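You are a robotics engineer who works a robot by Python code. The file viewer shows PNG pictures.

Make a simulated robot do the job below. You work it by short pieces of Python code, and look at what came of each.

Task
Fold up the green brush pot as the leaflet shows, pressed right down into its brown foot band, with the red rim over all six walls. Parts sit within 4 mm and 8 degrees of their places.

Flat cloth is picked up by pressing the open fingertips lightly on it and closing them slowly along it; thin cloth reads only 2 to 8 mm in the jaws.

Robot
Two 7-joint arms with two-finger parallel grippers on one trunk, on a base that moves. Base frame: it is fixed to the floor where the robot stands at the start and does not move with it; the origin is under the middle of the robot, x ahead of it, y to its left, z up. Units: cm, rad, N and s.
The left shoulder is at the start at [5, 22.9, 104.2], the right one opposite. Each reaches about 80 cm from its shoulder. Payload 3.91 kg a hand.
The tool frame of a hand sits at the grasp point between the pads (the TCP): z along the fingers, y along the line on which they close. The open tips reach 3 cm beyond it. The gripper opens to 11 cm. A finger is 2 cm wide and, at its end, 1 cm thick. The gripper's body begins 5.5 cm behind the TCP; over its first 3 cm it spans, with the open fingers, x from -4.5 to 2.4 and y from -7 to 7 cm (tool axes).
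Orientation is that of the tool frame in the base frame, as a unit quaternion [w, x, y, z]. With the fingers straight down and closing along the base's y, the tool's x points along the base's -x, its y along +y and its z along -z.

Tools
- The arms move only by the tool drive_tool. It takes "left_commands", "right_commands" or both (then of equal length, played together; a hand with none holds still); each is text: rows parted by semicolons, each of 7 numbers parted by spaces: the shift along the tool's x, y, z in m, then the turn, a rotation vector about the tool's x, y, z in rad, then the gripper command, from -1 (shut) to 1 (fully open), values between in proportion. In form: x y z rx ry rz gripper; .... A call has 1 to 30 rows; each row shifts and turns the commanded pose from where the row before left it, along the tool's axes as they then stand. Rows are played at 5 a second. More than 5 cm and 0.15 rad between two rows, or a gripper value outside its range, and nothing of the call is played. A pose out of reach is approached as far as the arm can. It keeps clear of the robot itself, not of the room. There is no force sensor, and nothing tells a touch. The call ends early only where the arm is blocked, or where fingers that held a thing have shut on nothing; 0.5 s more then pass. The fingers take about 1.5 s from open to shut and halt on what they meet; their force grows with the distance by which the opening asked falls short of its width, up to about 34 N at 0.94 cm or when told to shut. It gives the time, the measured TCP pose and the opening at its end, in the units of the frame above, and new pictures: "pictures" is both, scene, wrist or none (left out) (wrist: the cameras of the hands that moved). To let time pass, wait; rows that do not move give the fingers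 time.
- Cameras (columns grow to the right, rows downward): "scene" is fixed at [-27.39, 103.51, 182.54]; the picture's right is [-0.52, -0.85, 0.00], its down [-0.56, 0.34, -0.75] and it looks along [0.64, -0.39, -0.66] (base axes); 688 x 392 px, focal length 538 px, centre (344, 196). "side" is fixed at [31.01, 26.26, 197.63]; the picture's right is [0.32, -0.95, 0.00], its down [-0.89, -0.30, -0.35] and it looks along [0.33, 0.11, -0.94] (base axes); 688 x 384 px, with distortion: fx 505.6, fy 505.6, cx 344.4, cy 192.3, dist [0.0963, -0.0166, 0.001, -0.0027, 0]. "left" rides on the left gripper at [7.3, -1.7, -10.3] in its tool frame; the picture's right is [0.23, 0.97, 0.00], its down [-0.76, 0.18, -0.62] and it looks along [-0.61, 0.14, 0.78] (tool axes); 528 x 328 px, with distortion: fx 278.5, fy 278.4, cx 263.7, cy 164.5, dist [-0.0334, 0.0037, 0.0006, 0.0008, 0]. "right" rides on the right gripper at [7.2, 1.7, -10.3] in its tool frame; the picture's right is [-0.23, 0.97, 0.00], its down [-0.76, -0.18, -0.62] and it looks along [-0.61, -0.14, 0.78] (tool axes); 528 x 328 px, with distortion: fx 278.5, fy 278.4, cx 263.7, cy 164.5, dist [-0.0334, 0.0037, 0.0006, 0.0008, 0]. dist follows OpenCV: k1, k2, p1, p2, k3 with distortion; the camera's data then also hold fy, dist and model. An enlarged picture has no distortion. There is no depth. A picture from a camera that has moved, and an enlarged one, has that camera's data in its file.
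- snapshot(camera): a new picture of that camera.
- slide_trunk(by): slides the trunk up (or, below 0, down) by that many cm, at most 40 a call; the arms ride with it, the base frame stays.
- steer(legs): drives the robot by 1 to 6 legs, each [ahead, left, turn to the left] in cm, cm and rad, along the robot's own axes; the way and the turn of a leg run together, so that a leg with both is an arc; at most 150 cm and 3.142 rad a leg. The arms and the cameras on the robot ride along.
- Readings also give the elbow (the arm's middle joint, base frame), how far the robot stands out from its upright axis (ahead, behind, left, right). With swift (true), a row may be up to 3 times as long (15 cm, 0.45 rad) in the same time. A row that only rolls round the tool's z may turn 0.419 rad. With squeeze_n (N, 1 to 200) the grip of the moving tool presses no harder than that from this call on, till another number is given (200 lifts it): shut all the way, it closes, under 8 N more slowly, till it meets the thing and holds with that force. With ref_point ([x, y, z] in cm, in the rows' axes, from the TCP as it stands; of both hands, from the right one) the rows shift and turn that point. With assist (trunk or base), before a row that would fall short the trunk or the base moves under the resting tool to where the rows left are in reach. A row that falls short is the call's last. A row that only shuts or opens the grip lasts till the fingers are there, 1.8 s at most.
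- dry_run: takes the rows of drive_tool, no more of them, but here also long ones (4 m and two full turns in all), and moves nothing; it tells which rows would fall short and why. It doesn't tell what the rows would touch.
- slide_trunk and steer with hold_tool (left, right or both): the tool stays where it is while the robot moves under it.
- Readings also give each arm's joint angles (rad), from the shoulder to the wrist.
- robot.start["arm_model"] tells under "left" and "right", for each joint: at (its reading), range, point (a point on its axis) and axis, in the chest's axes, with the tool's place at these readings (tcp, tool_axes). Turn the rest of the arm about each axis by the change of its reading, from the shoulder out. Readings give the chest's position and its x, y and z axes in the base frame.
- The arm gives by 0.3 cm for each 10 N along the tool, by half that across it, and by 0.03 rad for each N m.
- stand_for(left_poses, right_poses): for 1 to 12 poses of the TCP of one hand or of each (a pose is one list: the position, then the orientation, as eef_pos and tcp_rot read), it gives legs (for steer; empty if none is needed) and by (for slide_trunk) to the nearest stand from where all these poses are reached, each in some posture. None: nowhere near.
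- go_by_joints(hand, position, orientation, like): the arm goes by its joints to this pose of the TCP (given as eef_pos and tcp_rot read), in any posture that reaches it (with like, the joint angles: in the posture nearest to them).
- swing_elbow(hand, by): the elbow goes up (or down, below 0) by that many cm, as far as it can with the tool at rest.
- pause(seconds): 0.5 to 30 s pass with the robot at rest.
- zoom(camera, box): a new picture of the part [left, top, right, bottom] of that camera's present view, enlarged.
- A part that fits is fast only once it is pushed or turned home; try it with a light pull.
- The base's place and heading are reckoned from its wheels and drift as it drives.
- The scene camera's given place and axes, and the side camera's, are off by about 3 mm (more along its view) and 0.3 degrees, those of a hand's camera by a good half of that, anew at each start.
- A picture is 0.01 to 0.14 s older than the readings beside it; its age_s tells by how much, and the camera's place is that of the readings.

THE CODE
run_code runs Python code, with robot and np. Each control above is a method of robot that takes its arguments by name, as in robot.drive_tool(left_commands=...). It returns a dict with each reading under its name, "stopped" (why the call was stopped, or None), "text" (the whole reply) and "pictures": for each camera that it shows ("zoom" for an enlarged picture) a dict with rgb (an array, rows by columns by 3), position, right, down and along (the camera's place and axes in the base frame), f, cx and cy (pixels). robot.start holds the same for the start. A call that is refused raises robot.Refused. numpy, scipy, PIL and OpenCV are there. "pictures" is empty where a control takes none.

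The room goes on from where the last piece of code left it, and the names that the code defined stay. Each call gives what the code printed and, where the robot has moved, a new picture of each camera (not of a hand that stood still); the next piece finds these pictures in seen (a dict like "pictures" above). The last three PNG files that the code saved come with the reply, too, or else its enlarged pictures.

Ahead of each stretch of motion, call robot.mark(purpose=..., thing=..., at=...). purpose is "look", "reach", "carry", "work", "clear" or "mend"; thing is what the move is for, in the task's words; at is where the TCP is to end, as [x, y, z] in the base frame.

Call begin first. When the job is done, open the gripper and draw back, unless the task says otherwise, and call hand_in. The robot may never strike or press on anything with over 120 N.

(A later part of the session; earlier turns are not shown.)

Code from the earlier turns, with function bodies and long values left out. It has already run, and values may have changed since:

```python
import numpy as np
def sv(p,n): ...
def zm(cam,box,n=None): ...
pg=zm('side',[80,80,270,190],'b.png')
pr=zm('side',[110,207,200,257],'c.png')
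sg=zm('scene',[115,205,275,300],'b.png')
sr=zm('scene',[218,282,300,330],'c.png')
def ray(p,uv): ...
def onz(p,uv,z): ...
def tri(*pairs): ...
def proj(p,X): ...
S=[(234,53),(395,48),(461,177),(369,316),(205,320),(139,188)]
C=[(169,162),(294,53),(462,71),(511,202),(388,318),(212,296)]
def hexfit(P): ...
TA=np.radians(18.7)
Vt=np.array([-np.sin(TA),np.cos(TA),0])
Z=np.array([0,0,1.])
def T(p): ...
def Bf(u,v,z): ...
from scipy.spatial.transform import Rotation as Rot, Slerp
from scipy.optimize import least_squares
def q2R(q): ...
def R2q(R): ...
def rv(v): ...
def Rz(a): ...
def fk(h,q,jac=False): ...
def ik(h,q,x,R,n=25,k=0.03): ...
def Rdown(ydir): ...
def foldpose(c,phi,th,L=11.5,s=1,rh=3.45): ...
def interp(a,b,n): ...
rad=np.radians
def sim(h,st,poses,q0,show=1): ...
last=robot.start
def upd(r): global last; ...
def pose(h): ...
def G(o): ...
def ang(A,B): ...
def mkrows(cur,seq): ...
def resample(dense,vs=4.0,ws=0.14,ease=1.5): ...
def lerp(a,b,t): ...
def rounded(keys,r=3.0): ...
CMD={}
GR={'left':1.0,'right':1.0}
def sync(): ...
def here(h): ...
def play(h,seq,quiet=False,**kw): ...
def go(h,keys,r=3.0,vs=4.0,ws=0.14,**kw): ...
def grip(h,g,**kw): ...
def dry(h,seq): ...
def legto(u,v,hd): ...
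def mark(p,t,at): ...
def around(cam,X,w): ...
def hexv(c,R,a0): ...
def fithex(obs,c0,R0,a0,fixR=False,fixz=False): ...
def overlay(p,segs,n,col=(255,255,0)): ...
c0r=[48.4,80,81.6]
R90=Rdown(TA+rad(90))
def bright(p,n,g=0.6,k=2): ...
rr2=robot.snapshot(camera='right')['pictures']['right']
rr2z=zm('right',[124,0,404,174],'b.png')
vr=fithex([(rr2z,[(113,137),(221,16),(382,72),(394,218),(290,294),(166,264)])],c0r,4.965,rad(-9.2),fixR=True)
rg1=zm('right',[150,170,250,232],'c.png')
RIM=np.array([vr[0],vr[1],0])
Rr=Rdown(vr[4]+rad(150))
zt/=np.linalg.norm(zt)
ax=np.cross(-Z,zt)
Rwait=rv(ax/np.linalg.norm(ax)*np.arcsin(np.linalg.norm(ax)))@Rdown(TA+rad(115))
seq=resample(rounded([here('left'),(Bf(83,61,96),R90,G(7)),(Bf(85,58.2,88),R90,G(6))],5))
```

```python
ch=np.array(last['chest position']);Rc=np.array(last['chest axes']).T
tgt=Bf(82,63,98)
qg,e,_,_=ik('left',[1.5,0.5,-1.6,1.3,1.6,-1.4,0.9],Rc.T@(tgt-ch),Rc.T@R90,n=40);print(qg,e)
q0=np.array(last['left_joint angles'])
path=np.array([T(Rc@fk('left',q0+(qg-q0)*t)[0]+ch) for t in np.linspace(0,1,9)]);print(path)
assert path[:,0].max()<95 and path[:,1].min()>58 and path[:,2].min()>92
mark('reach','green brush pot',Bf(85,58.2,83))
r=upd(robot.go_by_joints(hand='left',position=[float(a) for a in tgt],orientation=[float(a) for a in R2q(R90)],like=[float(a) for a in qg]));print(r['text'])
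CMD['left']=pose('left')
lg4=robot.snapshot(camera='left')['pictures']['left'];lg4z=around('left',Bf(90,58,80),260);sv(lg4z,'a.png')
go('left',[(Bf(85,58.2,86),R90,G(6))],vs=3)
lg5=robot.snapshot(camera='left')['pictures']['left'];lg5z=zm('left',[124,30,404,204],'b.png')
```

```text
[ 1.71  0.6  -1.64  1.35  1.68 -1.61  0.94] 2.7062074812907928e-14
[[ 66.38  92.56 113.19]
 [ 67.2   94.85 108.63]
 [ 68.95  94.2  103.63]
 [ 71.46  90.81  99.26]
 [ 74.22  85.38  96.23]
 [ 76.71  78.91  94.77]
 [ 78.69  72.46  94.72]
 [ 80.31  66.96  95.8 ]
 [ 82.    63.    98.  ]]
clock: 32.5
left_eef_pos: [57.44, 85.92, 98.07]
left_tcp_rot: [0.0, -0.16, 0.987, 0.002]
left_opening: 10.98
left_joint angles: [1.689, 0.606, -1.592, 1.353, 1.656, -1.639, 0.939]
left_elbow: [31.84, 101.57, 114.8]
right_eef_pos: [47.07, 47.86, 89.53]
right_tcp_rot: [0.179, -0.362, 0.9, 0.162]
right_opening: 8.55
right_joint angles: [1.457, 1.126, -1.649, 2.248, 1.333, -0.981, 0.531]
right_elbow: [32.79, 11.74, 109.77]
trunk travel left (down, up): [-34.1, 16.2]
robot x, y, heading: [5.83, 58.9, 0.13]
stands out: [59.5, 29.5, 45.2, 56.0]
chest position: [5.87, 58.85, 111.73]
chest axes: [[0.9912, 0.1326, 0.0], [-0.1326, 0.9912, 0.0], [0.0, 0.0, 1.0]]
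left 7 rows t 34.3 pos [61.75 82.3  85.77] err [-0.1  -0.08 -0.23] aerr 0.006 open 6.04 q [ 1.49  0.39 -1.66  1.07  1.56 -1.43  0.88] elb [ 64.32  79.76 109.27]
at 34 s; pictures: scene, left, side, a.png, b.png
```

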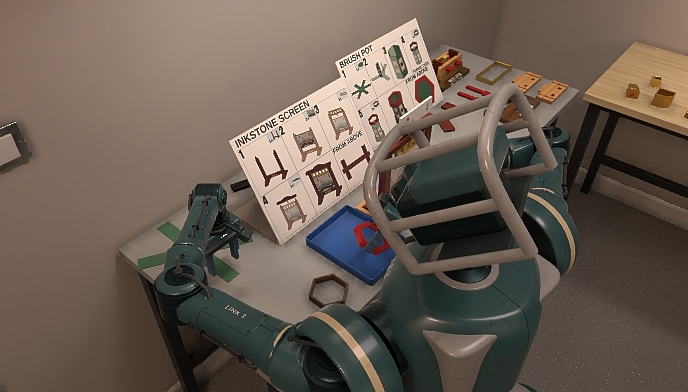

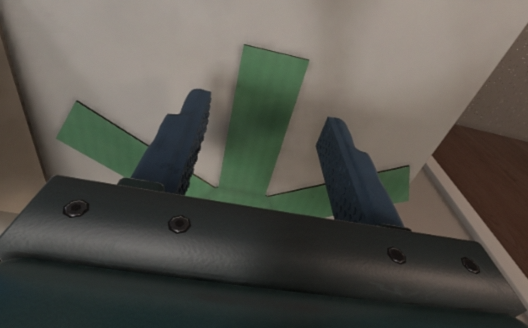

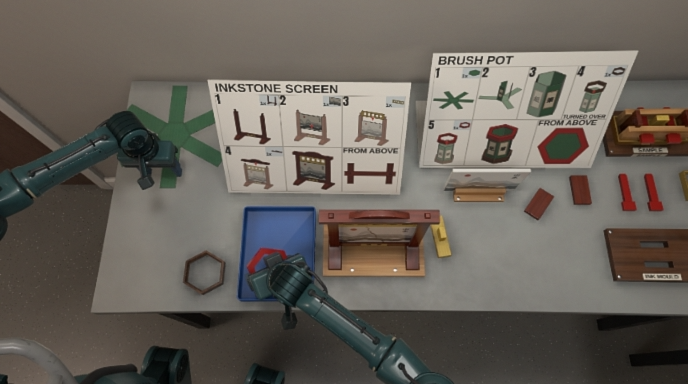

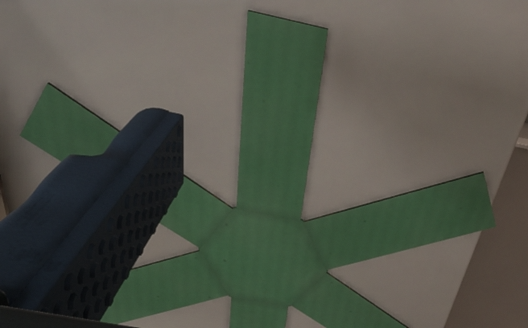

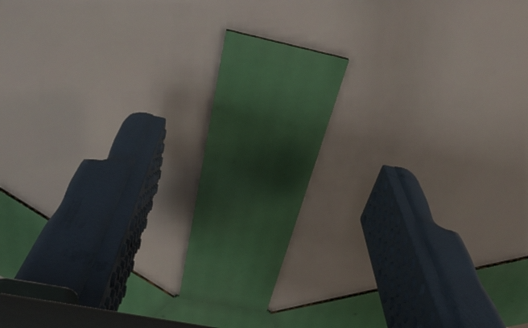

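```python
from scipy.ndimage import map_coordinates,gaussian_filter
def green(p):
    a=p['rgb'].astype(float);a=np.stack([gaussian_filter(a[...,i],.7) for i in range(3)],-1)
    return (a[...,1]-np.maximum(a[...,0],a[...,2]))/(a[...,1]+8)
def edgefit(pics,model,v0,ranges=(14,8,4,3),feat=green,lo=0.04,hi=0.13,verbose=True):
    # model(v) -> list of (A,B,inside point)
    v=np.array(v0,float);F=[feat(p) for p in pics];ts=np.linspace(.08,.92,14)
    def pts(v):
        E=model(v);X=np.array([a+(b-a)*t for a,b,_ in E for t in ts]);D=np.array([(b-a)*.01 for a,b,_ in E for t in ts]);I=np.array([i for a,b,i in E for t in ts]);return X,D,I
    for rg in ranges:
        X,D,I=pts(v);M=[]
        for p,f in zip(pics,F):
            u=proj(p,X);t=proj(p,X+D)-u;n=np.stack([t[:,1],-t[:,0]],1);n/=np.linalg.norm(n,axis=1)[:,None]+1e-9
            n*=np.sign(((u-proj(p,I))*n).sum(1))[:,None]
            dep=(X-p['position'])@p['along'];s=np.arange(-rg-3,rg+3.01,.5);idx=[];tg=[]
            for i in range(len(u)):
                if dep[i]<2 or not(5<u[i,0]<f.shape[1]-5 and 5<u[i,1]<f.shape[0]-5): continue
                pf=map_coordinates(f,[u[i,1]+s*n[i,1],u[i,0]+s*n[i,0]],order=1,mode='nearest')
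                g=pf[4:-8]-pf[8:-4];ok=(pf[:-12]>hi)&(pf[12:]<lo)
                if not ok.any(): continue
                j=np.argmax(np.where(ok,g-0.002*np.abs(s[6:-6]),-9));w=np.clip(g[max(j-3,0):j+4],0,None)+1e-9
                idx.append(i);tg.append(u[i]+n[i]*(w@s[6:-6][max(j-3,0):j+4])/w.sum())
            if idx: M.append((p,np.array(idx),np.array(tg),n[idx]))
        def res(w):
            X=pts(w)[0];return np.r_[np.concatenate([((proj(p,X[i])-t)*n).sum(1) for p,i,t,n in M]),0.02*(w-np.array(v0))]
        s_=least_squares(res,v,loss='soft_l1',f_scale=.7);v=s_.x
    if verbose: print('n',[len(m[1]) for m in M],'med %.2f'%np.median(np.abs(s_.fun)))
    return v
RH,WL,WW,TH=3.45,11.0,3.8,0.2
def wallquad(c,phi,th,rh=None,wl=None,ww=None):
    rh=rh or RH;wl=wl or WL;ww=ww or WW
    e=np.array([np.cos(phi),np.sin(phi),0]);h=np.cross(Z,e);d=np.cos(th)*e+np.sin(th)*Z;b=np.array(c)+rh*e
    return np.array([b-h*ww/2,b-h*ww/2+wl*d,b+h*ww/2+wl*d,b+h*ww/2])
def starE(c,phi,ths,**k):
    E=[]
    for i,th in enumerate(ths):
        if th is None: continue
        Q=wallquad(c,phi+i*np.pi/3,th,**k);m=Q.mean(0);E+=[(Q[0],Q[1],m),(Q[1],Q[2],m),(Q[2],Q[3],m)]
    return E
c0b=Bf(96.7,58.3,80.2)
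for pics in [[lg4z],[lg5z,lg5],[lg4z,lg5z,lg5]]:
    v=edgefit(pics,lambda v:starE([v[0],v[1],80.2],v[2],[0]*6,wl=v[3],ww=v[4]),[*c0b[:2],TA,11,3.8]);print(T(np.r_[v[:2],80.2]),np.degrees(v[2]-TA),v[3:])
v=edgefit([lg4z,lg5z,lg5],lambda v:starE(v[:3],v[3],[0]*6,wl=v[4],ww=v[5]),[*c0b,TA,11,3.8]);print(T(v[:3]),np.degrees(v[3]-TA),v[4:])
for p in [pg,sg]:
    v=edgefit([p],lambda v:starE([v[0],v[1],80.2],v[2],[0]*6,wl=v[3],ww=v[4]),[73.8,86.3,TA,11,3.8]);print(T(np.r_[v[:2],80.2]),np.degrees(v[2]-TA),v[3:])
fithex([(lg4z,[(235,207),(302,219),(327,271),(289,306),(229,296),(200,249)])],c0b,4,TA+rad(30),fixz=True)
lg5y=zm('left',[195,160,295,222]);bright(lg5y,'a.png')
```

```text
n [148] med 0.04
[96.33 58.3  80.2 ] 0.3438691872242744 [10.95  3.77]
n [54, 98] med 0.09
[96.43 58.43 80.2 ] 0.33261052478656156 [10.93  3.76]
n [146, 55, 98] med 0.88
[96.37 58.38 80.2 ] 0.25006803581158155 [10.89  3.74]
n [148, 56, 100] med 0.49
[96.05 58.37 80.55] 0.3194708979090422 [10.66  3.7 ]
n [224] med 0.05
[97.58 58.35 80.2 ] 0.016680419082690537 [11.1   3.84]
n [252] med 0.21
[98.38 57.87 80.2 ] 0.04698650865501031 [11.14  3.83]
c [  72.54   86.13 -612.59] T [  96.33   58.32 -612.59] R 4.001 AF 6.930 vertex 48.90 rms 0.58
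at 34 s; pictures: a.png
```

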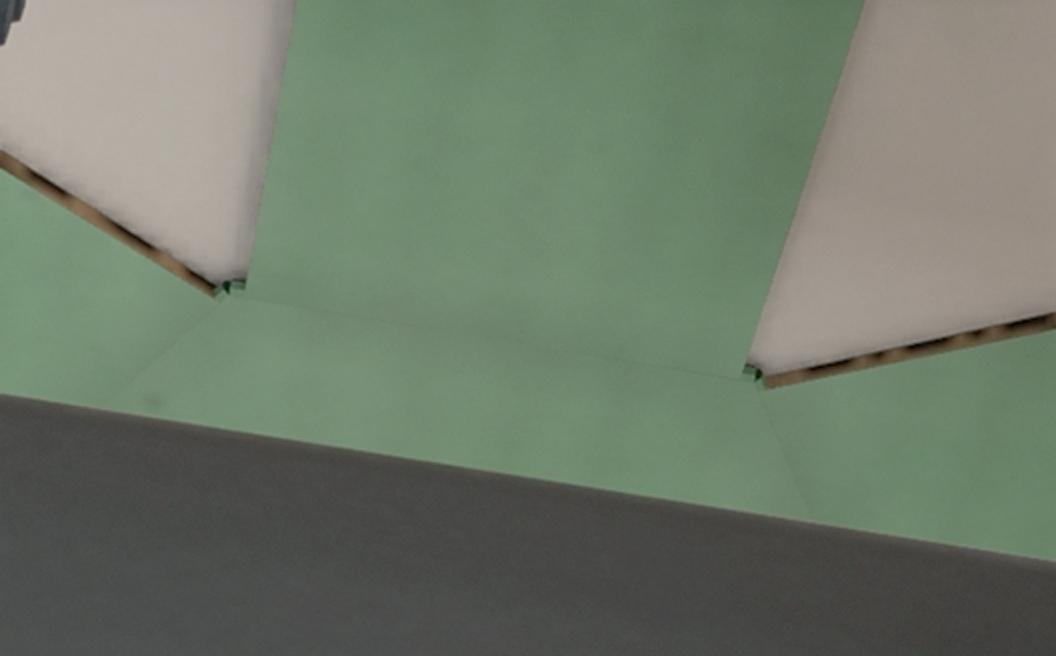

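```python
RH=3.464
Re=Rdown(TA+rad(90.3))
mark('reach','green brush pot',Bf(85,58.3,82.9))
go('left',[(Bf(85,58.3,82.9),Re,G(5))],vs=1.2)
grip('left',-1,squeeze_n=10)
lg6z=zm('left',[174,60,354,172],'a.png')
```

```text
left 5 rows t 35.4 pos [61.77 82.61 83.16] err [-0.05  0.14  0.26] aerr 0.003 open 5.06 q [ 1.44  0.38 -1.67  1.04  1.54 -1.38  0.87] elb [ 64.5   79.39 108.  ]
left 1 rows t 36.8 pos [61.79 82.59 83.16] err [-0.03  0.12  0.26] aerr 0.003 open 3.7 q [ 1.44  0.38 -1.67  1.04  1.53 -1.38  0.87] elb [ 64.26  79.44 107.6 ]
at 37 s; pictures: scene, left, side, a.png
```

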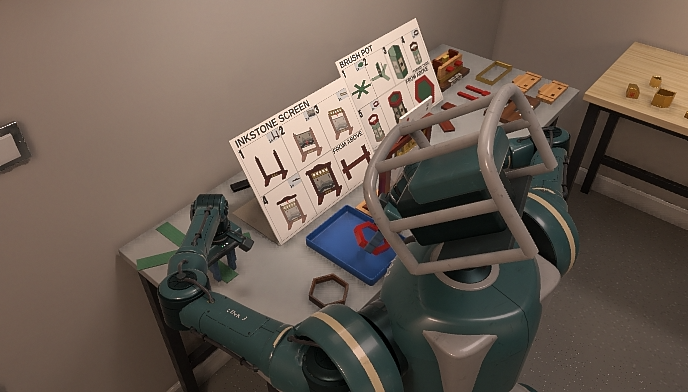

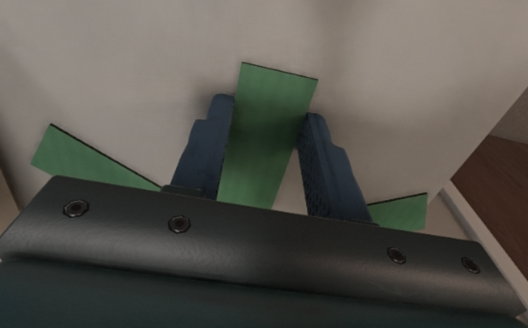

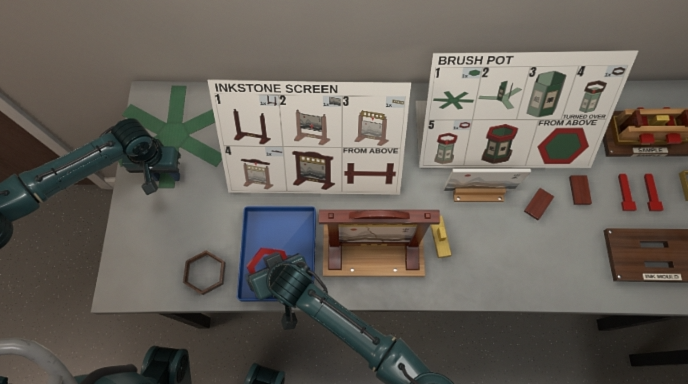

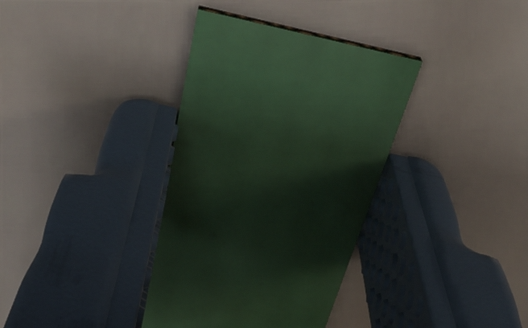

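```python
ZT=80.1
for cu,ph in [(76,110),(76,120),(80,110),(80,120)]:
    cc=Bf(cu,64.5,ZT+.15);phi=TA+rad(ph)
    ks=[(Bf(cu-11.4,65,84),R90,-1),(Bf(cu-11.4,67,90),R90,0)]+[foldpose(cc,phi,rad(t),L=L)+(0,) for t,L in [(30,16),(0,16),(0,11.5),(20,11.5),(40,11.5),(60,11.5),(80,11.5),(100,11.5),(120,11.5),(130,11.5),(90,11.5)]]
    ks+=[foldpose(cc,phi-rad(a),rad(90))+(0,) for a in (60,120)]+[foldpose(cc,phi-rad(120),rad(90),L=16)+(0,),foldpose(cc,phi-rad(20),rad(60),L=17)+(0,),foldpose(cc,phi,rad(30),L=17)+(0,),foldpose(cc,phi,0,L=16)+(0,),foldpose(cc,phi,0,L=11.5)+(0,)]
    print(cu,ph);dry('left',ks)
```

```text
76 110
left hand would fall short: row 4, 5, 6, 7, 19, 20 (row 4: joint 5 at its end (1 is at the shoulder); short by 7.6 cm and 0.471 rad; another posture of the arm reaches the last pose; with assist the robot looks for a place from which the rows are in reach)
76 120
left hand would fall short: row 4, 5, 6, 7, 19, 20 (row 4: joint 3, 5 at its end (1 is at the shoulder); short by 6.2 cm and 0.401 rad; another posture of the arm reaches the last pose; with assist the robot looks for a place from which the rows are in reach)
80 110
left hand would fall short: row 19 (row 19: joint 5 at its end (1 is at the shoulder); short by 7.3 cm and 0.436 rad; another posture of the arm reaches the last pose; with assist the robot looks for a place from which the rows are in reach)
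80 120
left hand would fall short: row 4, 5, 6, 7, 19, 20 (row 4: joint 5 at its end (1 is at the shoulder); short by 7.6 cm and 0.471 rad; another posture of the arm reaches the last pose; with assist the robot looks for a place from which the rows are in reach)
at 37 s; pictures: scene, side
```

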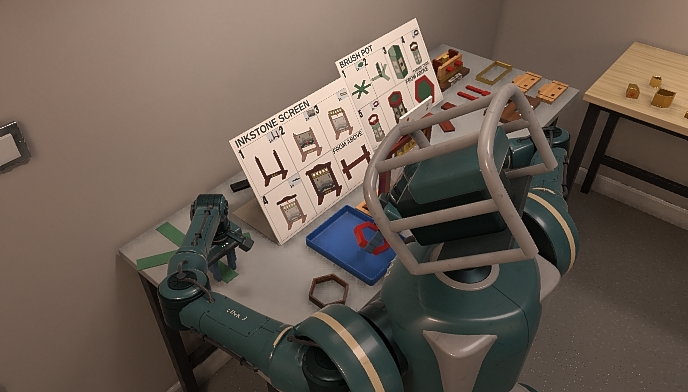

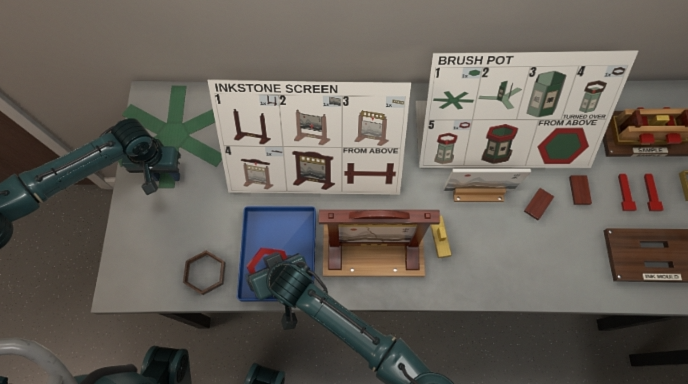

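```python
for cu,ph,t0 in [(78,90,0),(81,90,0),(78,100,0),(81,100,0),(78,90,8),(81,100,8),(81,110,8)]:
    cc=Bf(cu,64.5,ZT+.15);phi=TA+rad(ph)
    ks=[(Bf(cu-11.4,65,84),R90,-1),(Bf(cu-11.4,67,90),R90,0)]+[foldpose(cc,phi,rad(t),L=L)+(0,) for t,L in [(30,16),(t0,16),(t0,11.5),(20,11.5),(40,11.5),(60,11.5),(80,11.5),(100,11.5),(120,11.5),(130,11.5),(90,11.5)]]
    ks+=[foldpose(cc,phi-rad(a),rad(90))+(0,) for a in (60,120)]+[foldpose(cc,phi-rad(120),rad(90),L=16)+(0,),foldpose(cc,phi-rad(20),rad(60),L=17)+(0,),foldpose(cc,phi,rad(30),L=17)+(0,),foldpose(cc,phi,rad(t0),L=16)+(0,),foldpose(cc,phi,rad(t0),L=11.5)+(0,)]
    print(cu,ph,t0);dry('left',ks)
```

```text
78 90 0
every row is in reach
81 90 0
left hand would fall short: row 4, 5, 19, 20 (row 4: the arm is stretched; short by 1.7 cm and 0.105 rad; the last pose is in reach with the trunk moved by -15.0 cm; with assist the robot looks for a place from which the rows are in reach)
78 100 0
every row is in reach
81 100 0
every row is in reach
78 90 8
every row is in reach
81 100 8
every row is in reach
81 110 8
left hand would fall short: row 19 (row 19: joint 5 at its end (1 is at the shoulder); short by 5.0 cm and 0.314 rad; another posture of the arm reaches the last pose; with assist the robot looks for a place from which the rows are in reach)
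at 37 s; pictures: scene, side
```

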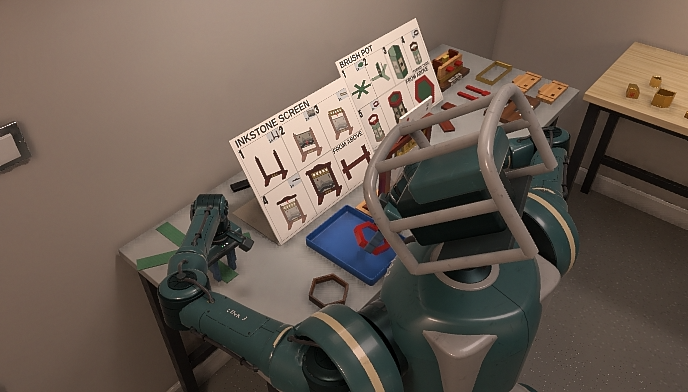

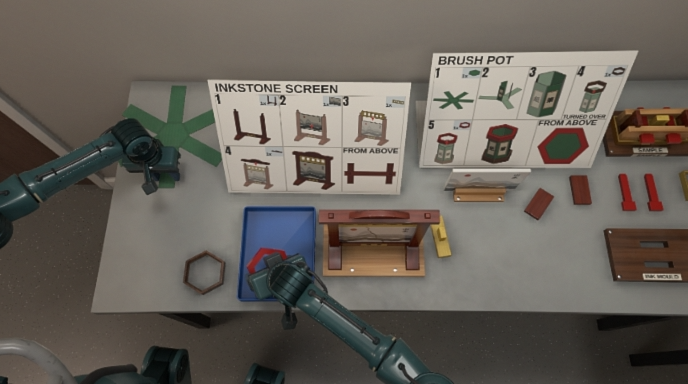

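```python
CC=Bf(78,64,ZT+.15);PHI=TA+rad(95)
def edgepose(c,a,z): return (np.array([c[0],c[1],0])-11.4*np.array([np.cos(a),np.sin(a),0])+z*Z,Rdown(a+np.pi/2),-1)
ca=Bf(96.4,58.4,0)
dense=[here('left')]+[edgepose(ca+(CC-ca)*t,TA+rad(.3-25.3*t),83.45) for t in np.linspace(0,1,21)]
seq=[dense[1]]+resample(dense[1:],vs=2.2)
mark('carry','green brush pot',seq[-1][0])
play('left',seq)
grip('left',G(5))
lg7=robot.snapshot(camera='left')['pictures']['left']
v=edgefit([lg7],lambda v:starE([v[0],v[1],80.15],v[2],[0]*6),[*CC[:2],PHI]);print(T(np.r_[v[:2],80.2]),np.degrees(v[2]-TA))
```

```text
left 12 rows t 39.7 pos [42.1  86.6  83.24] err [ 0.07 -0.28 -0.21] aerr 0.009 open 3.7 q [ 1.45  0.97 -1.75  2.02  1.38 -1.34  0.84] elb [ 56.9   95.64 109.6 ]
left 1 rows t 40.2 pos [42.09 86.62 83.24] err [ 0.06 -0.26 -0.21] aerr 0.009 open 5.0 q [ 1.45  0.97 -1.75  2.02  1.38 -1.34  0.84] elb [ 56.9   95.64 109.6 ]
n [87] med 0.40
[78.36 63.93 80.2 ] 95.38860400258726
at 40 s; pictures: scene, left, side
```

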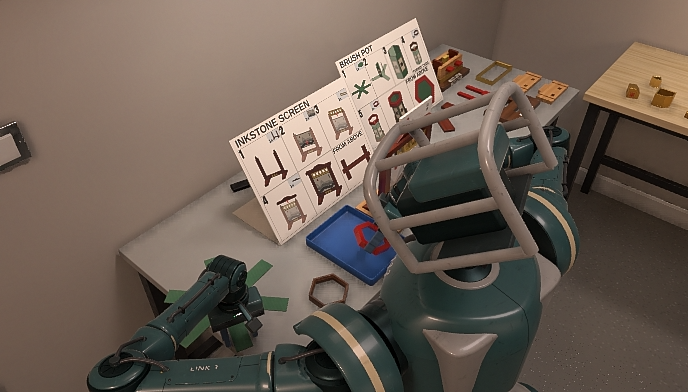

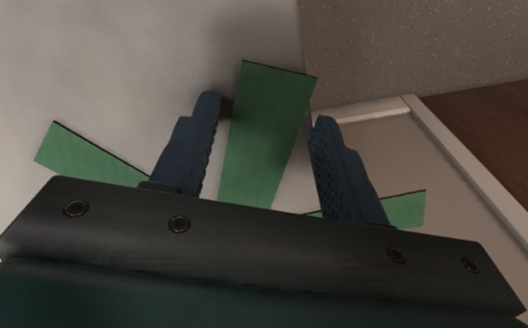

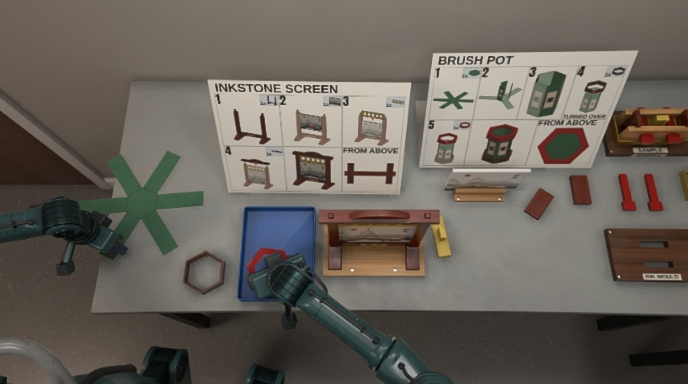

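```python
def handpts(o,h='left'):
    P=[]
    for s in (-1,1):
        for x in (-1,0,1):
            for z in np.arange(-5.5,3.1,.5):
                for y in (0,1 if z>.3 else 1.7): P.append([x,s*(o/2+y),z])
    for x in np.linspace(-4.5,2.4,5):
        for y in np.linspace(-7,7,9):
            for z in (-5.5,-8.5,-12): P.append([x,y,z])
    sg_=-1 if h=='left' else 1
    for x in (5.5,10):
        for y in (-.5,4):
            for z in (-8.5,-13): P.append([x,sg_*y,z])
    return np.array(P)
def clear(seq,c,phi,ths,h='left',skip=()):
    mw=99;mt=99
    for x,R,g in seq:
        P=handpts((g+1)*5.5,h)@R.T+x
        for i,th in enumerate(ths):
            if i in skip: continue
            Q=wallquad(c,phi+i*np.pi/3,th);a=(Q[1]-Q[0])/WL;b=(Q[3]-Q[0])/WW;D=P-Q[0]
            mw=min(mw,np.linalg.norm(D-np.outer(np.clip(D@a,0,WL),a)-np.outer(np.clip(D@b,0,WW),b),axis=1).min())
        mt=min(mt,np.hypot(np.clip(P@Vt-71,0,None),np.clip(P[:,2]-ZT,0,None)).min())
    print('clear of walls %.2f, of table %.2f'%(mw,mt));return min(mw,mt)
CC=Bf(78.35,63.93,ZT+.1);PHI=TA+rad(95.4)
CMD['left']=(CMD['left'][0]+np.array([0,-.12,-.2]),CMD['left'][1])
g3=G(3.2)
dense=rounded([here('left'),(CMD['left'][0]+[0,0,4],CMD['left'][1],G(5)),foldpose(CC,PHI,rad(35),L=16)+(g3,),foldpose(CC,PHI,0,L=15.5)+(g3,)],2)
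seq=resample(dense);clear(seq[1:],CC,PHI,[0]*6);r=dry('left',seq)
assert 'every row' in r['text']
mark('reach','green brush pot',foldpose(CC,PHI,0)[0])
play('left',seq)
lg8=robot.snapshot(camera='left')['pictures']['left'];lg8z=zm('left',[124,0,404,174],'a.png')
```

```text
clear of walls 1.20, of table 3.94
every row is in reach
left 15 rows t 43.7 pos [ 46.04 102.98  80.26] err [0.06 0.01 0.06] aerr 0.008 open 3.21 q [ 0.52  0.92 -0.8   0.75  2.84 -1.6  -0.51] elb [49.13 96.76 95.41]
at 44 s; pictures: scene, left, side, a.png
```

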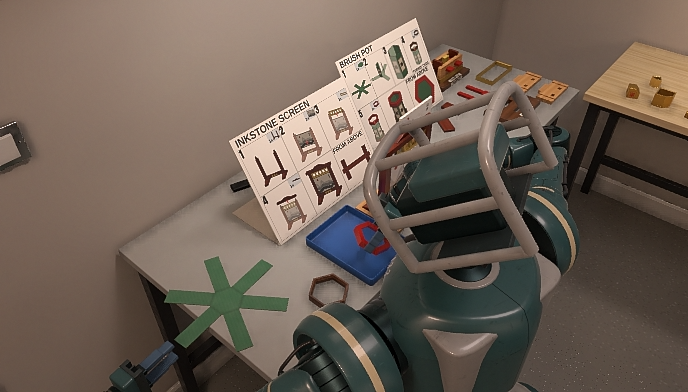

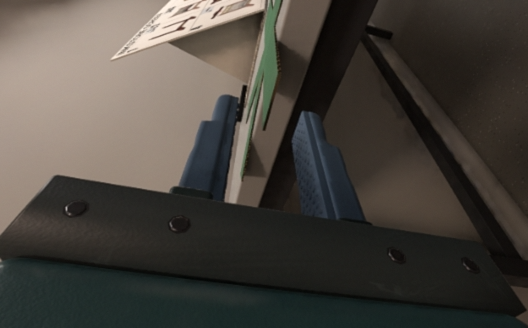

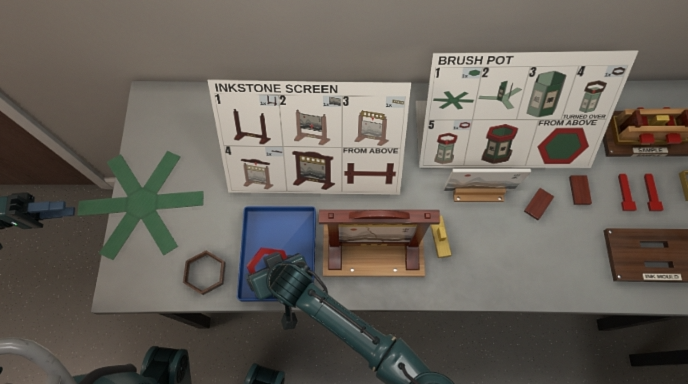

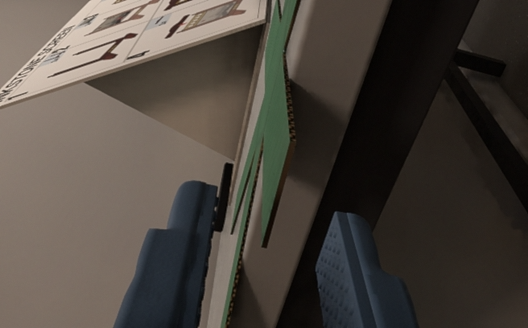

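```python
e=np.array([np.cos(PHI),np.sin(PHI),0]);hh=np.cross(Z,e)
for uv in [(286,147),(262,246)]:
    o,d=ray(lg8z,uv);X=o+d*((CC+14.46*e-o)@e)/(d@e);print('tip',(X-CC)@hh,X[2])
def corr(p,w):
    q=dict(p);R=rv(w[:3])
    for k in ('right','down','along'): q[k]=R@np.array(p[k])
    q['position']=np.array(p['position'])+w[3:];return q
CAL={}
for cam,p,prim,ptsr in [('side',pg,pr,S),('scene',sg,sr,C)]:
    v=edgefit([p],lambda v:starE([v[0],v[1],80.2],v[2],[0]*6,wl=v[3],ww=v[4]),[73.8,86.3,TA,11,3.8])
    uv=proj(p,np.concatenate([wallquad([v[0],v[1],80.2],v[2]+i*np.pi/3,0,wl=v[3],ww=v[4])[1:3] for i in range(6)]))
    X=np.concatenate([wallquad(Bf(96.4,58.35,80.2),TA+rad(.33)+i*np.pi/3,0)[1:3] for i in range(6)])
    Hr=hexv([47.72,79.84,81.75],4.965,rad(-8.95));Q=proj(prim,Hr);Q=Q-Q.mean(0)+np.mean(ptsr,0);Hr=Hr[[np.argmin(((Q-a)**2).sum(1)) for a in ptsr]]
    f=lambda w:np.r_[(proj(corr(p,w),X)-uv).ravel(),(proj(corr(prim,w),Hr)-ptsr).ravel()/3,w[:3]/.01,w[3:]/.8]
    s_=least_squares(f,np.zeros(6));CAL[cam]=s_.x;print(cam,np.degrees(s_.x[:3]),s_.x[3:],np.sqrt(np.mean(s_.fun**2)))
def look(c,w=150,dz=4):
    return [corr(around(cam,np.array(c)+[0,0,dz],w*k),CAL[cam]) for cam,k in (('side',1.45),('scene',1.2))]
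ps=look(CC)
for p in ps:
    v=edgefit([p],lambda v:starE([v[0],v[1],80.2],v[2],[None,None,0,0,0,0]),[*CC[:2],PHI]);print(T(np.r_[v[:2],80.2]),np.degrees(v[2]-TA))
v=edgefit(ps,lambda v:starE([v[0],v[1],80.2],v[2],v[3:]),[*CC[:2],PHI]+[0]*6);print(T(np.r_[v[:2],80.2]),np.degrees(v[2]-TA),np.degrees(v[3:]))
sv(ps[0],'a.png');sv(ps[1],'b.png')
```

```text
tip 1.948515071745012 80.0744382488142
tip -1.5416982745173538 79.99352341052216
n [224] med 0.05
side [0.08 0.31 0.41] [ 0.32 -0.34 -0.82] 0.6151984733348468
n [252] med 0.21
scene [-0.17  0.54  0.27] [-0.19 -0.51 -0.03] 0.9253215586757823
n [168] med 0.08
[78.14 63.81 80.2 ] 95.35614544036378
n [168] med 0.17
[78.16 63.76 80.2 ] 95.40671362703613
n [252, 227] med 0.09
[78.14 63.79 80.2 ] 95.34328528614523 [0.43 0.7  0.68 0.28 0.03 0.14]
at 44 s; pictures: a.png, b.png
```

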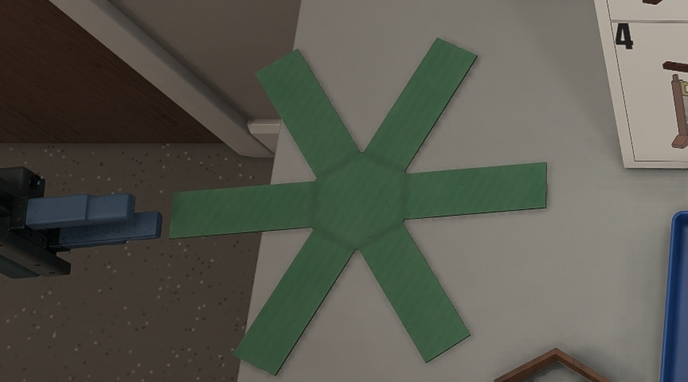

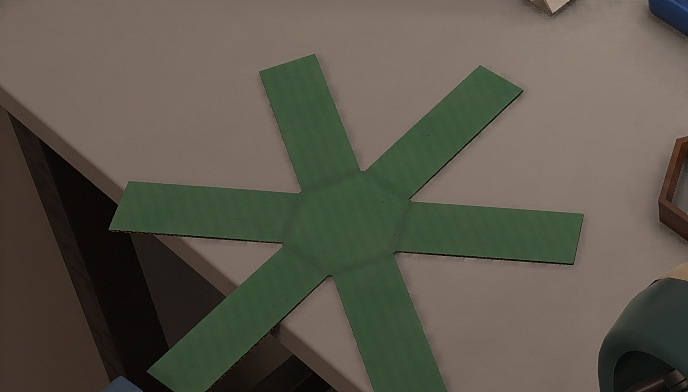

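```python
CC=Bf(78.15,63.8,80.15);PHI=TA+rad(95.35);LG=11.8
def fp(c,phi,deg,L=None,g=-1):
    th=rad(deg);x,R=foldpose(c,phi,th,L=LG if L is None else L)
    return (x+Z*0.17*np.sin(min(th,np.pi/2)),R,g)
mark('reach','green brush pot',fp(CC,PHI,0)[0])
go('left',[fp(CC,PHI,0,g=G(1.6))],vs=2)
grip('left',-1,squeeze_n=12)
lg9z=zm('left',[124,0,404,174],'c.png')
seq=resample([fp(CC,PHI,t) for t in np.linspace(0,90,31)],ws=.12)
r=dry('left',seq);assert 'every row' in r['text']
mark('work','green brush pot',seq[-1][0])
play('left',seq)
ps=look(CC);sv(ps[0],'a.png');sv(ps[1],'b.png')
```

```text
left 4 rows t 44.8 pos [47.4  99.34 80.28] err [ 0.05 -0.07  0.13] aerr 0.009 open 1.79 q [ 0.41  0.86 -0.59  0.9   2.68 -1.49 -0.42] elb [48.   95.75 93.26]
left 1 rows t 46.1 pos [47.34 99.43 80.23] err [-0.01  0.02  0.08] aerr 0.011 open 0.11 q [ 0.41  0.86 -0.59  0.9   2.69 -1.49 -0.42] elb [48.   95.75 93.26]
every row is in reach
left 15 rows t 49.5 pos [52.31 88.72 92.4 ] err [0.15 0.08 0.28] aerr 0.011 open 0.09 q [ 1.24  0.75 -1.12  1.62  1.33 -1.8   1.08] elb [ 59.95  90.59 105.35]
at 50 s; pictures: scene, left, side, c.png, a.png, b.png
```

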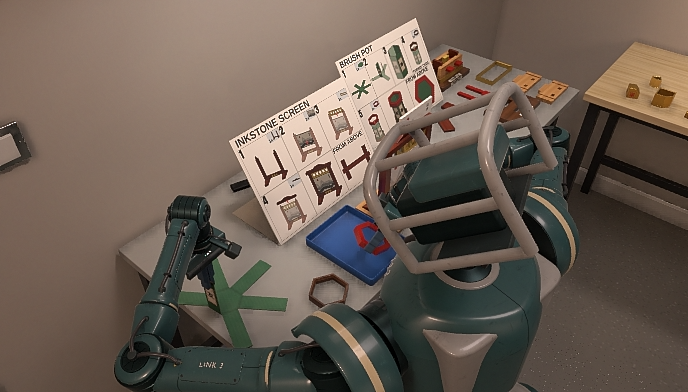

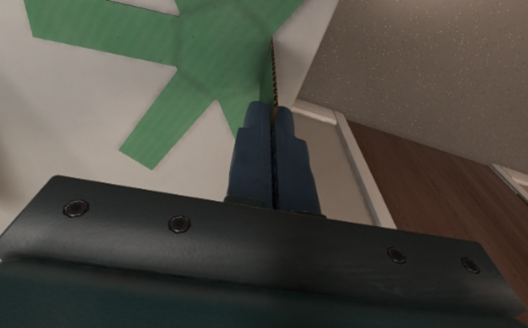

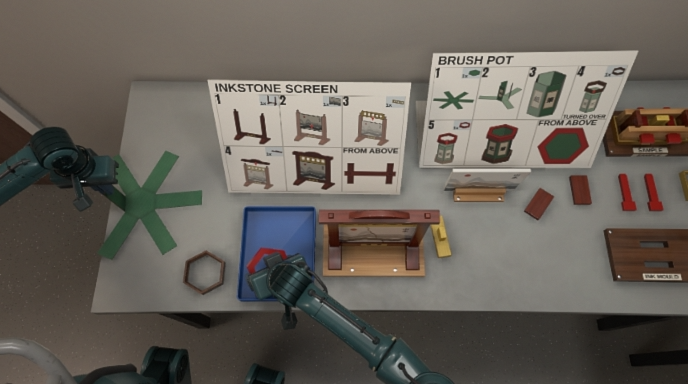

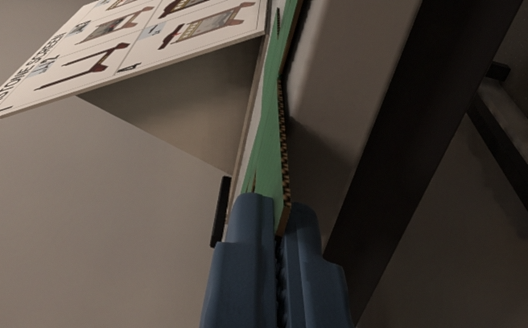

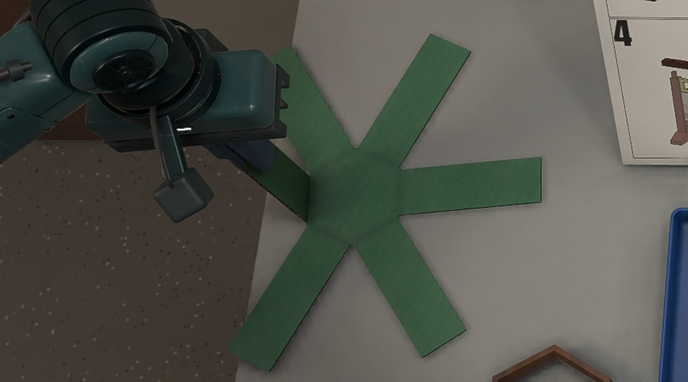

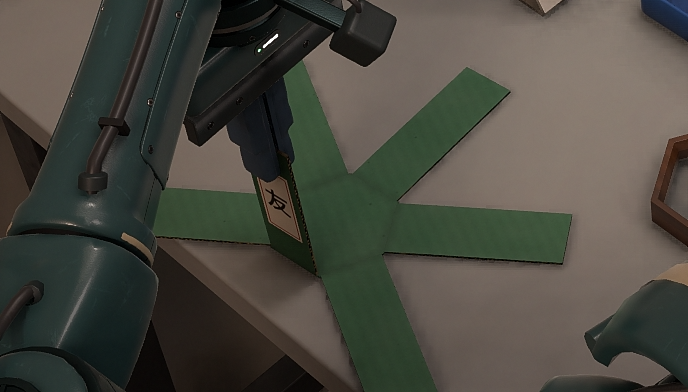

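```python
def snap(cam): return robot.snapshot(camera=cam)['pictures'][cam]
def tilted(E,c,w):
    R=rv([w[0],w[1],0]);c=np.array(c);return [tuple(c+R@(q-c) for q in ed) for ed in E]
lg10=snap('left')
for pics in ([lg10],ps,ps+[lg10]):
    v=edgefit(pics,lambda v:tilted(starE(v[:3],v[3],[None,0,0,0,0,0]),v[:3],v[4:]),[*CC[:2],80.4,PHI,0,0]);print(T(v[:3]),np.degrees(v[3]-TA),np.degrees(T(np.r_[v[4:],0])))
x,R=pose('left');print(T(x),T(x+R[:,2]*LG),np.degrees(T(Rot.from_matrix(R@CMD['left'][1].T).as_rotvec())))
zm('right',[280,140,400,215],'a.png');
```

```text
n [76] med 0.05
[78.2  64.16 79.96] 95.75958873238596 [-0.77 -0.26  0.  ]
n [196, 147] med 0.23
[78.17 64.09 80.37] 95.9056580696054 [0.71 0.61 0.  ]
n [196, 148, 76] med 0.17
[78.17 64.09 80.37] 95.94226976235156 [0.84 0.7  0.  ]
[77.99 67.27 92.4 ] [77.98 67.31 80.6 ] [0.24 0.09 0.55]
at 50 s; pictures: a.png
```

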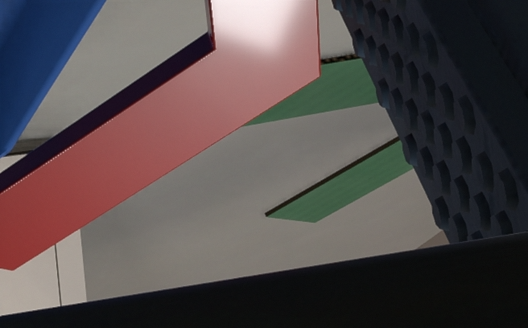

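```python
def fp(c,phi,deg,L=None,g=-1):
    x,R=foldpose(c,phi,rad(deg),L=LG if L is None else L,rh=RH);return (x,R,g)
P1=PHI-rad(120)
dense=[here('left')]+[fp(CC,PHI-rad(a),90) for a in np.linspace(5,120,24)]+[fp(CC,P1,t) for t in np.linspace(91,105,8)]
seq=resample(dense)
r=dry('left',seq);assert 'every row' in r['text']
mark('work','green brush pot',seq[-1][0])
play('left',seq)
pheld=pose('left')
grip('left',1)
ps=look(CC);sv(ps[0],'a.png');sv(ps[1],'b.png');lg11=snap('left')
```

```text
every row is in reach
left 19 rows t 53.6 pos [53.83 85.55 91.72] err [-0.15  0.1   0.17] aerr 0.009 open 0.09 q [ 1.27  0.8  -1.24  1.78  1.22 -1.51 -0.88] elb [ 59.62  91.99 105.97]
left 1 rows t 55.2 pos [53.84 85.52 91.71] err [-0.14  0.07  0.16] aerr 0.009 open 10.96 q [ 1.27  0.8  -1.24  1.78  1.22 -1.52 -0.87] elb [ 59.62  91.99 105.97]
at 55 s; pictures: scene, left, side, a.png, b.png
```

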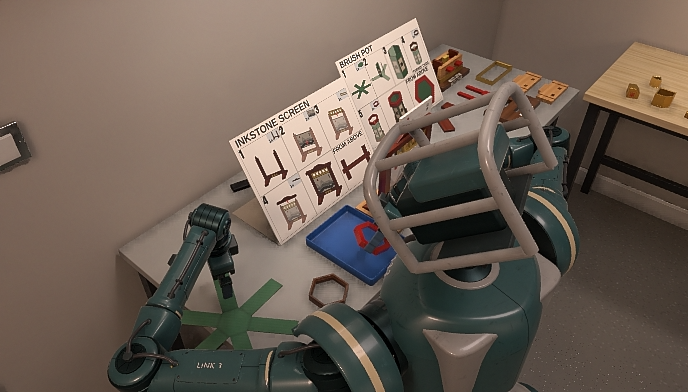

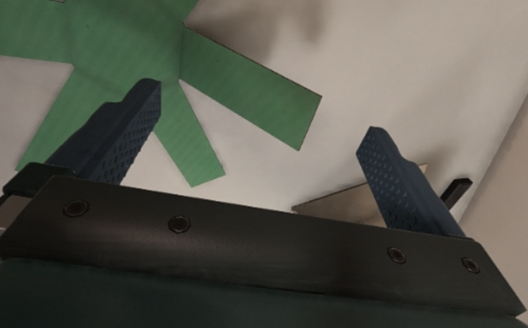

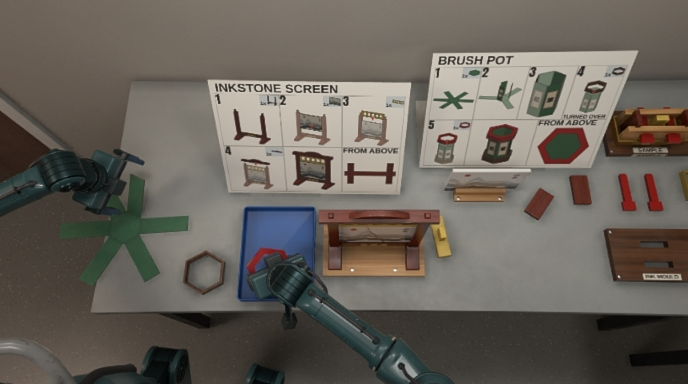

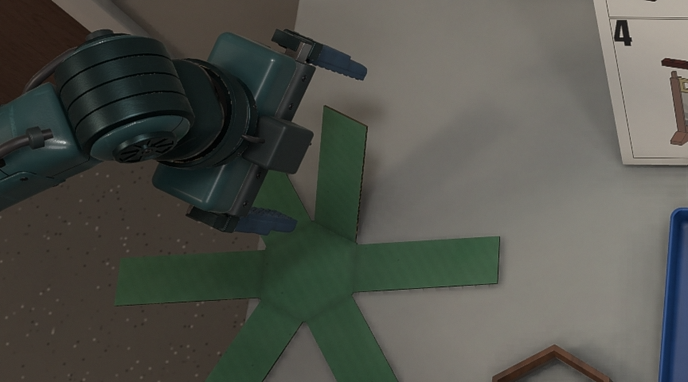

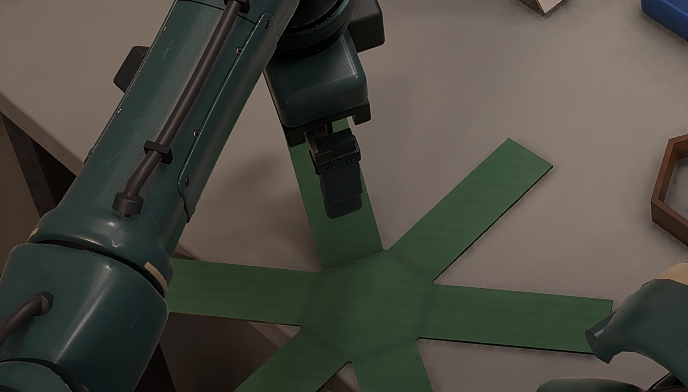

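```python
cg=onz(ps[0],(310,271),80.2);print(T(cg))
ps=look(cg,170,2)
best=None
for t0 in (35,45,55,65):
    v=edgefit(ps+[lg11],lambda v:starE([v[0],v[1],80.2],v[2],v[3:]),[*cg[:2],P1-rad(2),rad(t0)]+[0]*5);print(T(np.r_[v[:2],80.2]),np.degrees(v[2]-TA),np.degrees(v[3:]))
cN=np.r_[v[:2],80.2]
for p,n in zip(ps+[lg11],'abc'): overlay(p,[wallquad(cN,v[2]+i*np.pi/3,v[3+i]) for i in range(6)],n+'.png')
```

```text
[72.13 66.57 80.2 ]
n [219, 138, 102] med 0.40
[72.17 66.66 80.2 ] -26.23267179967266 [50.88  0.23  0.75  1.73  1.06  0.78]
n [219, 138, 102] med 0.40
[72.17 66.66 80.2 ] -26.23409571320924 [50.88  0.23  0.75  1.72  1.06  0.79]
n [219, 138, 102] med 0.40
[72.17 66.66 80.2 ] -26.235071943750924 [50.88  0.23  0.75  1.72  1.06  0.79]
n [219, 138, 102] med 0.40
[72.17 66.66 80.2 ] -26.233413185150194 [50.89  0.24  0.75  1.72  1.06  0.79]
at 55 s; pictures: a.png, b.png, c.png
```

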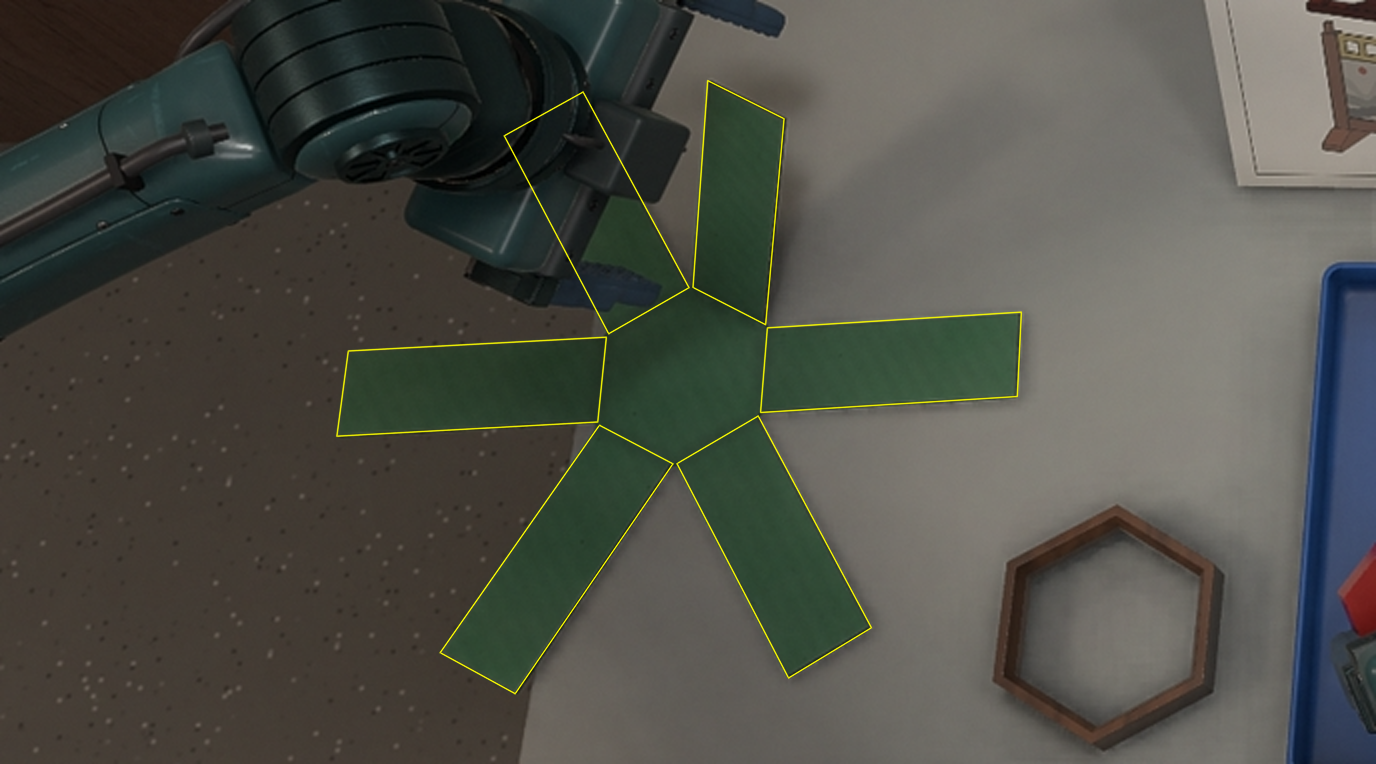

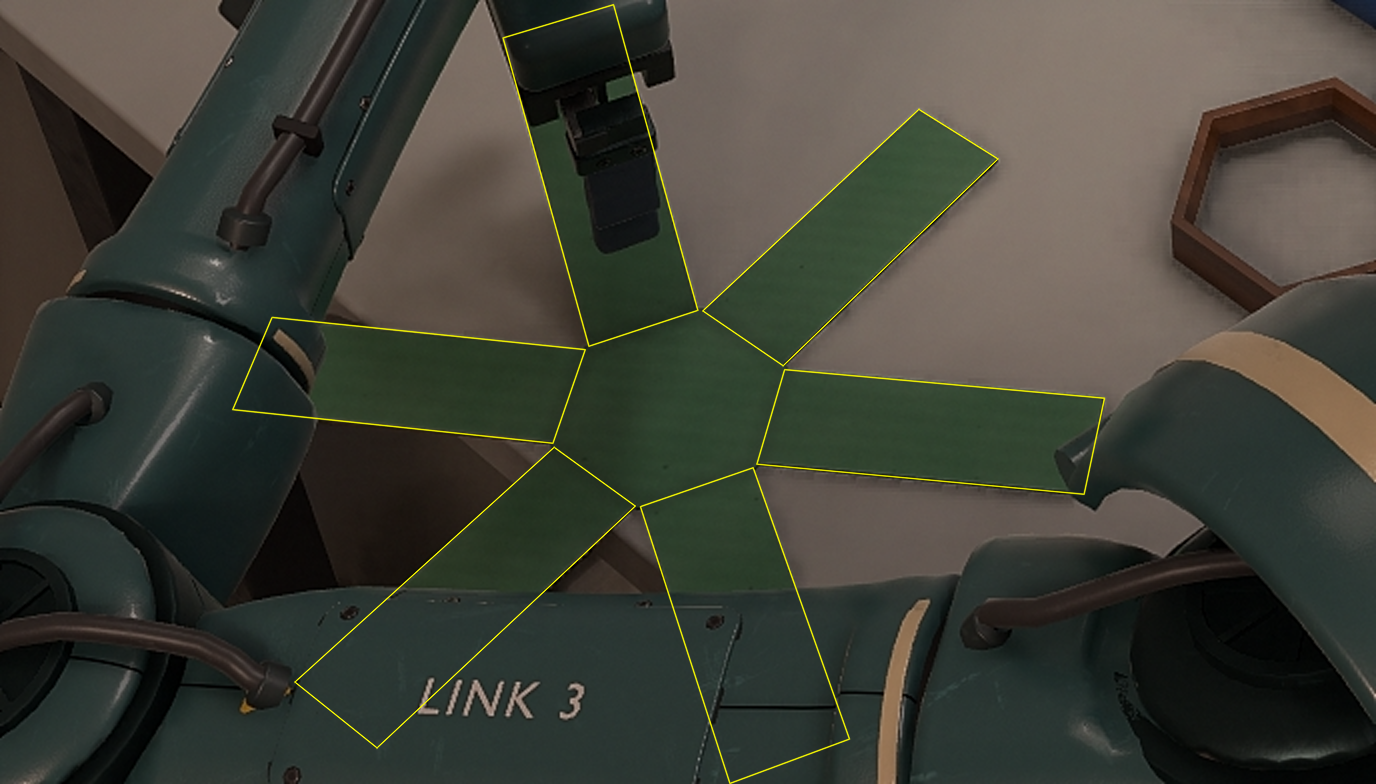

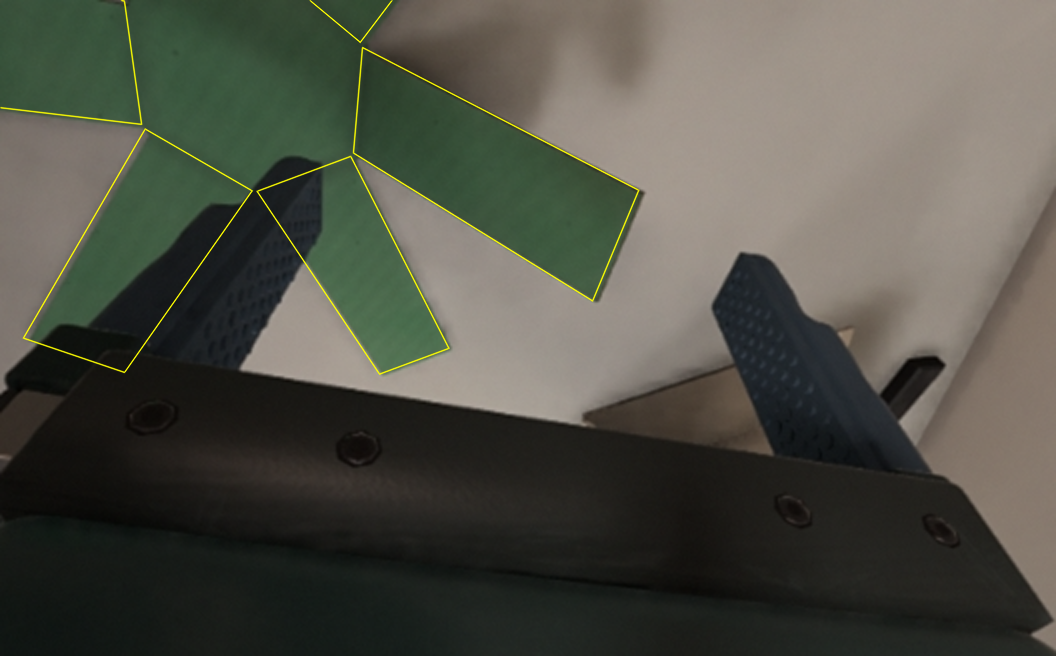

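```python
cN=Bf(72.2,66.68,80.15);PA=TA+rad(-26.2)
def evec(a): return np.array([np.cos(a),np.sin(a),0])
def apose(c,a,z,g): return (np.array([c[0],c[1],0])+8.7*evec(a)+z*Z,Rdown(a+np.pi/2),g)
k1=apose(cN,PA,93.5,G(6.5))
mid=lerp(here('left'),k1,.3);mid=(np.r_[mid[0][:2],94],mid[1],1)
seq=resample(rounded([here('left'),mid,k1,apose(cN,PA,88,G(5.6))],1.5),vs=2.5)
cl=clear(seq,cN,PA,[rad(51)]+[0]*5);r=dry('left',seq);assert 'every row' in r['text'] and cl>.7
mark('reach','green brush pot',seq[-1][0])
play('left',seq)
grip('left',-1,squeeze_n=10)
assert 3.4<last['left_opening']<4
CC=Bf(80,64,80.15);PHI=TA+rad(98)
dense=[apose(cN+(CC-cN)*t,PA+(PHI-np.pi-PA)*t,88.05,-1) for t in np.linspace(0,1,21)]
seq=resample(dense,vs=2.2)
r=dry('left',seq);assert 'every row' in r['text']
mark('carry','green brush pot',seq[-1][0])
play('left',seq)
grip('left',G(6))
ps=look(CC);lg12=snap('left')
v=edgefit(ps+[lg12],lambda v:starE([v[0],v[1],80.2],v[2],v[3:]),[*CC[:2],PHI,0,0,0,rad(51),0,0]);print(T(np.r_[v[:2],80.2]),np.degrees(v[2]-TA),np.degrees(v[3:]))
sv(ps[0],'a.png');sv(ps[1],'b.png')
```

```text
clear of walls 0.90, of table 4.90
every row is in reach
left 15 rows t 58.7 pos [55.72 85.25 88.28] err [0.08 0.08 0.28] aerr 0.008 open 7.07 q [ 1.21  0.59 -1.18  1.45  1.26 -1.72  0.51] elb [ 61.93  86.11 103.64]
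left 1 rows t 61.3 pos [55.72 85.26 88.3 ] err [0.08 0.09 0.3 ] aerr 0.009 open 3.73 q [ 1.21  0.59 -1.17  1.45  1.26 -1.72  0.51] elb [ 61.93  86.11 103.64]
every row is in reach
left 9 rows t 63.6 pos [59.29 78.68 88.35] err [0.12 0.18 0.3 ] aerr 0.002 open 3.73 q [ 1.29  0.38 -1.26  1.25  1.26 -1.68 -0.43] elb [ 63.79  79.45 104.76]
left 1 rows t 64.3 pos [59.28 78.67 88.35] err [0.11 0.17 0.3 ] aerr 0.002 open 6.02 q [ 1.29  0.38 -1.26  1.25  1.26 -1.68 -0.43] elb [ 63.59  79.64 104.56]
n [171, 95, 98] med 0.39
[79.98 64.26 80.2 ] 98.56612711962114 [ 0.97  1.06  0.39 50.8   0.75  0.36]
at 64 s; pictures: scene, left, side, a.png, b.png
```

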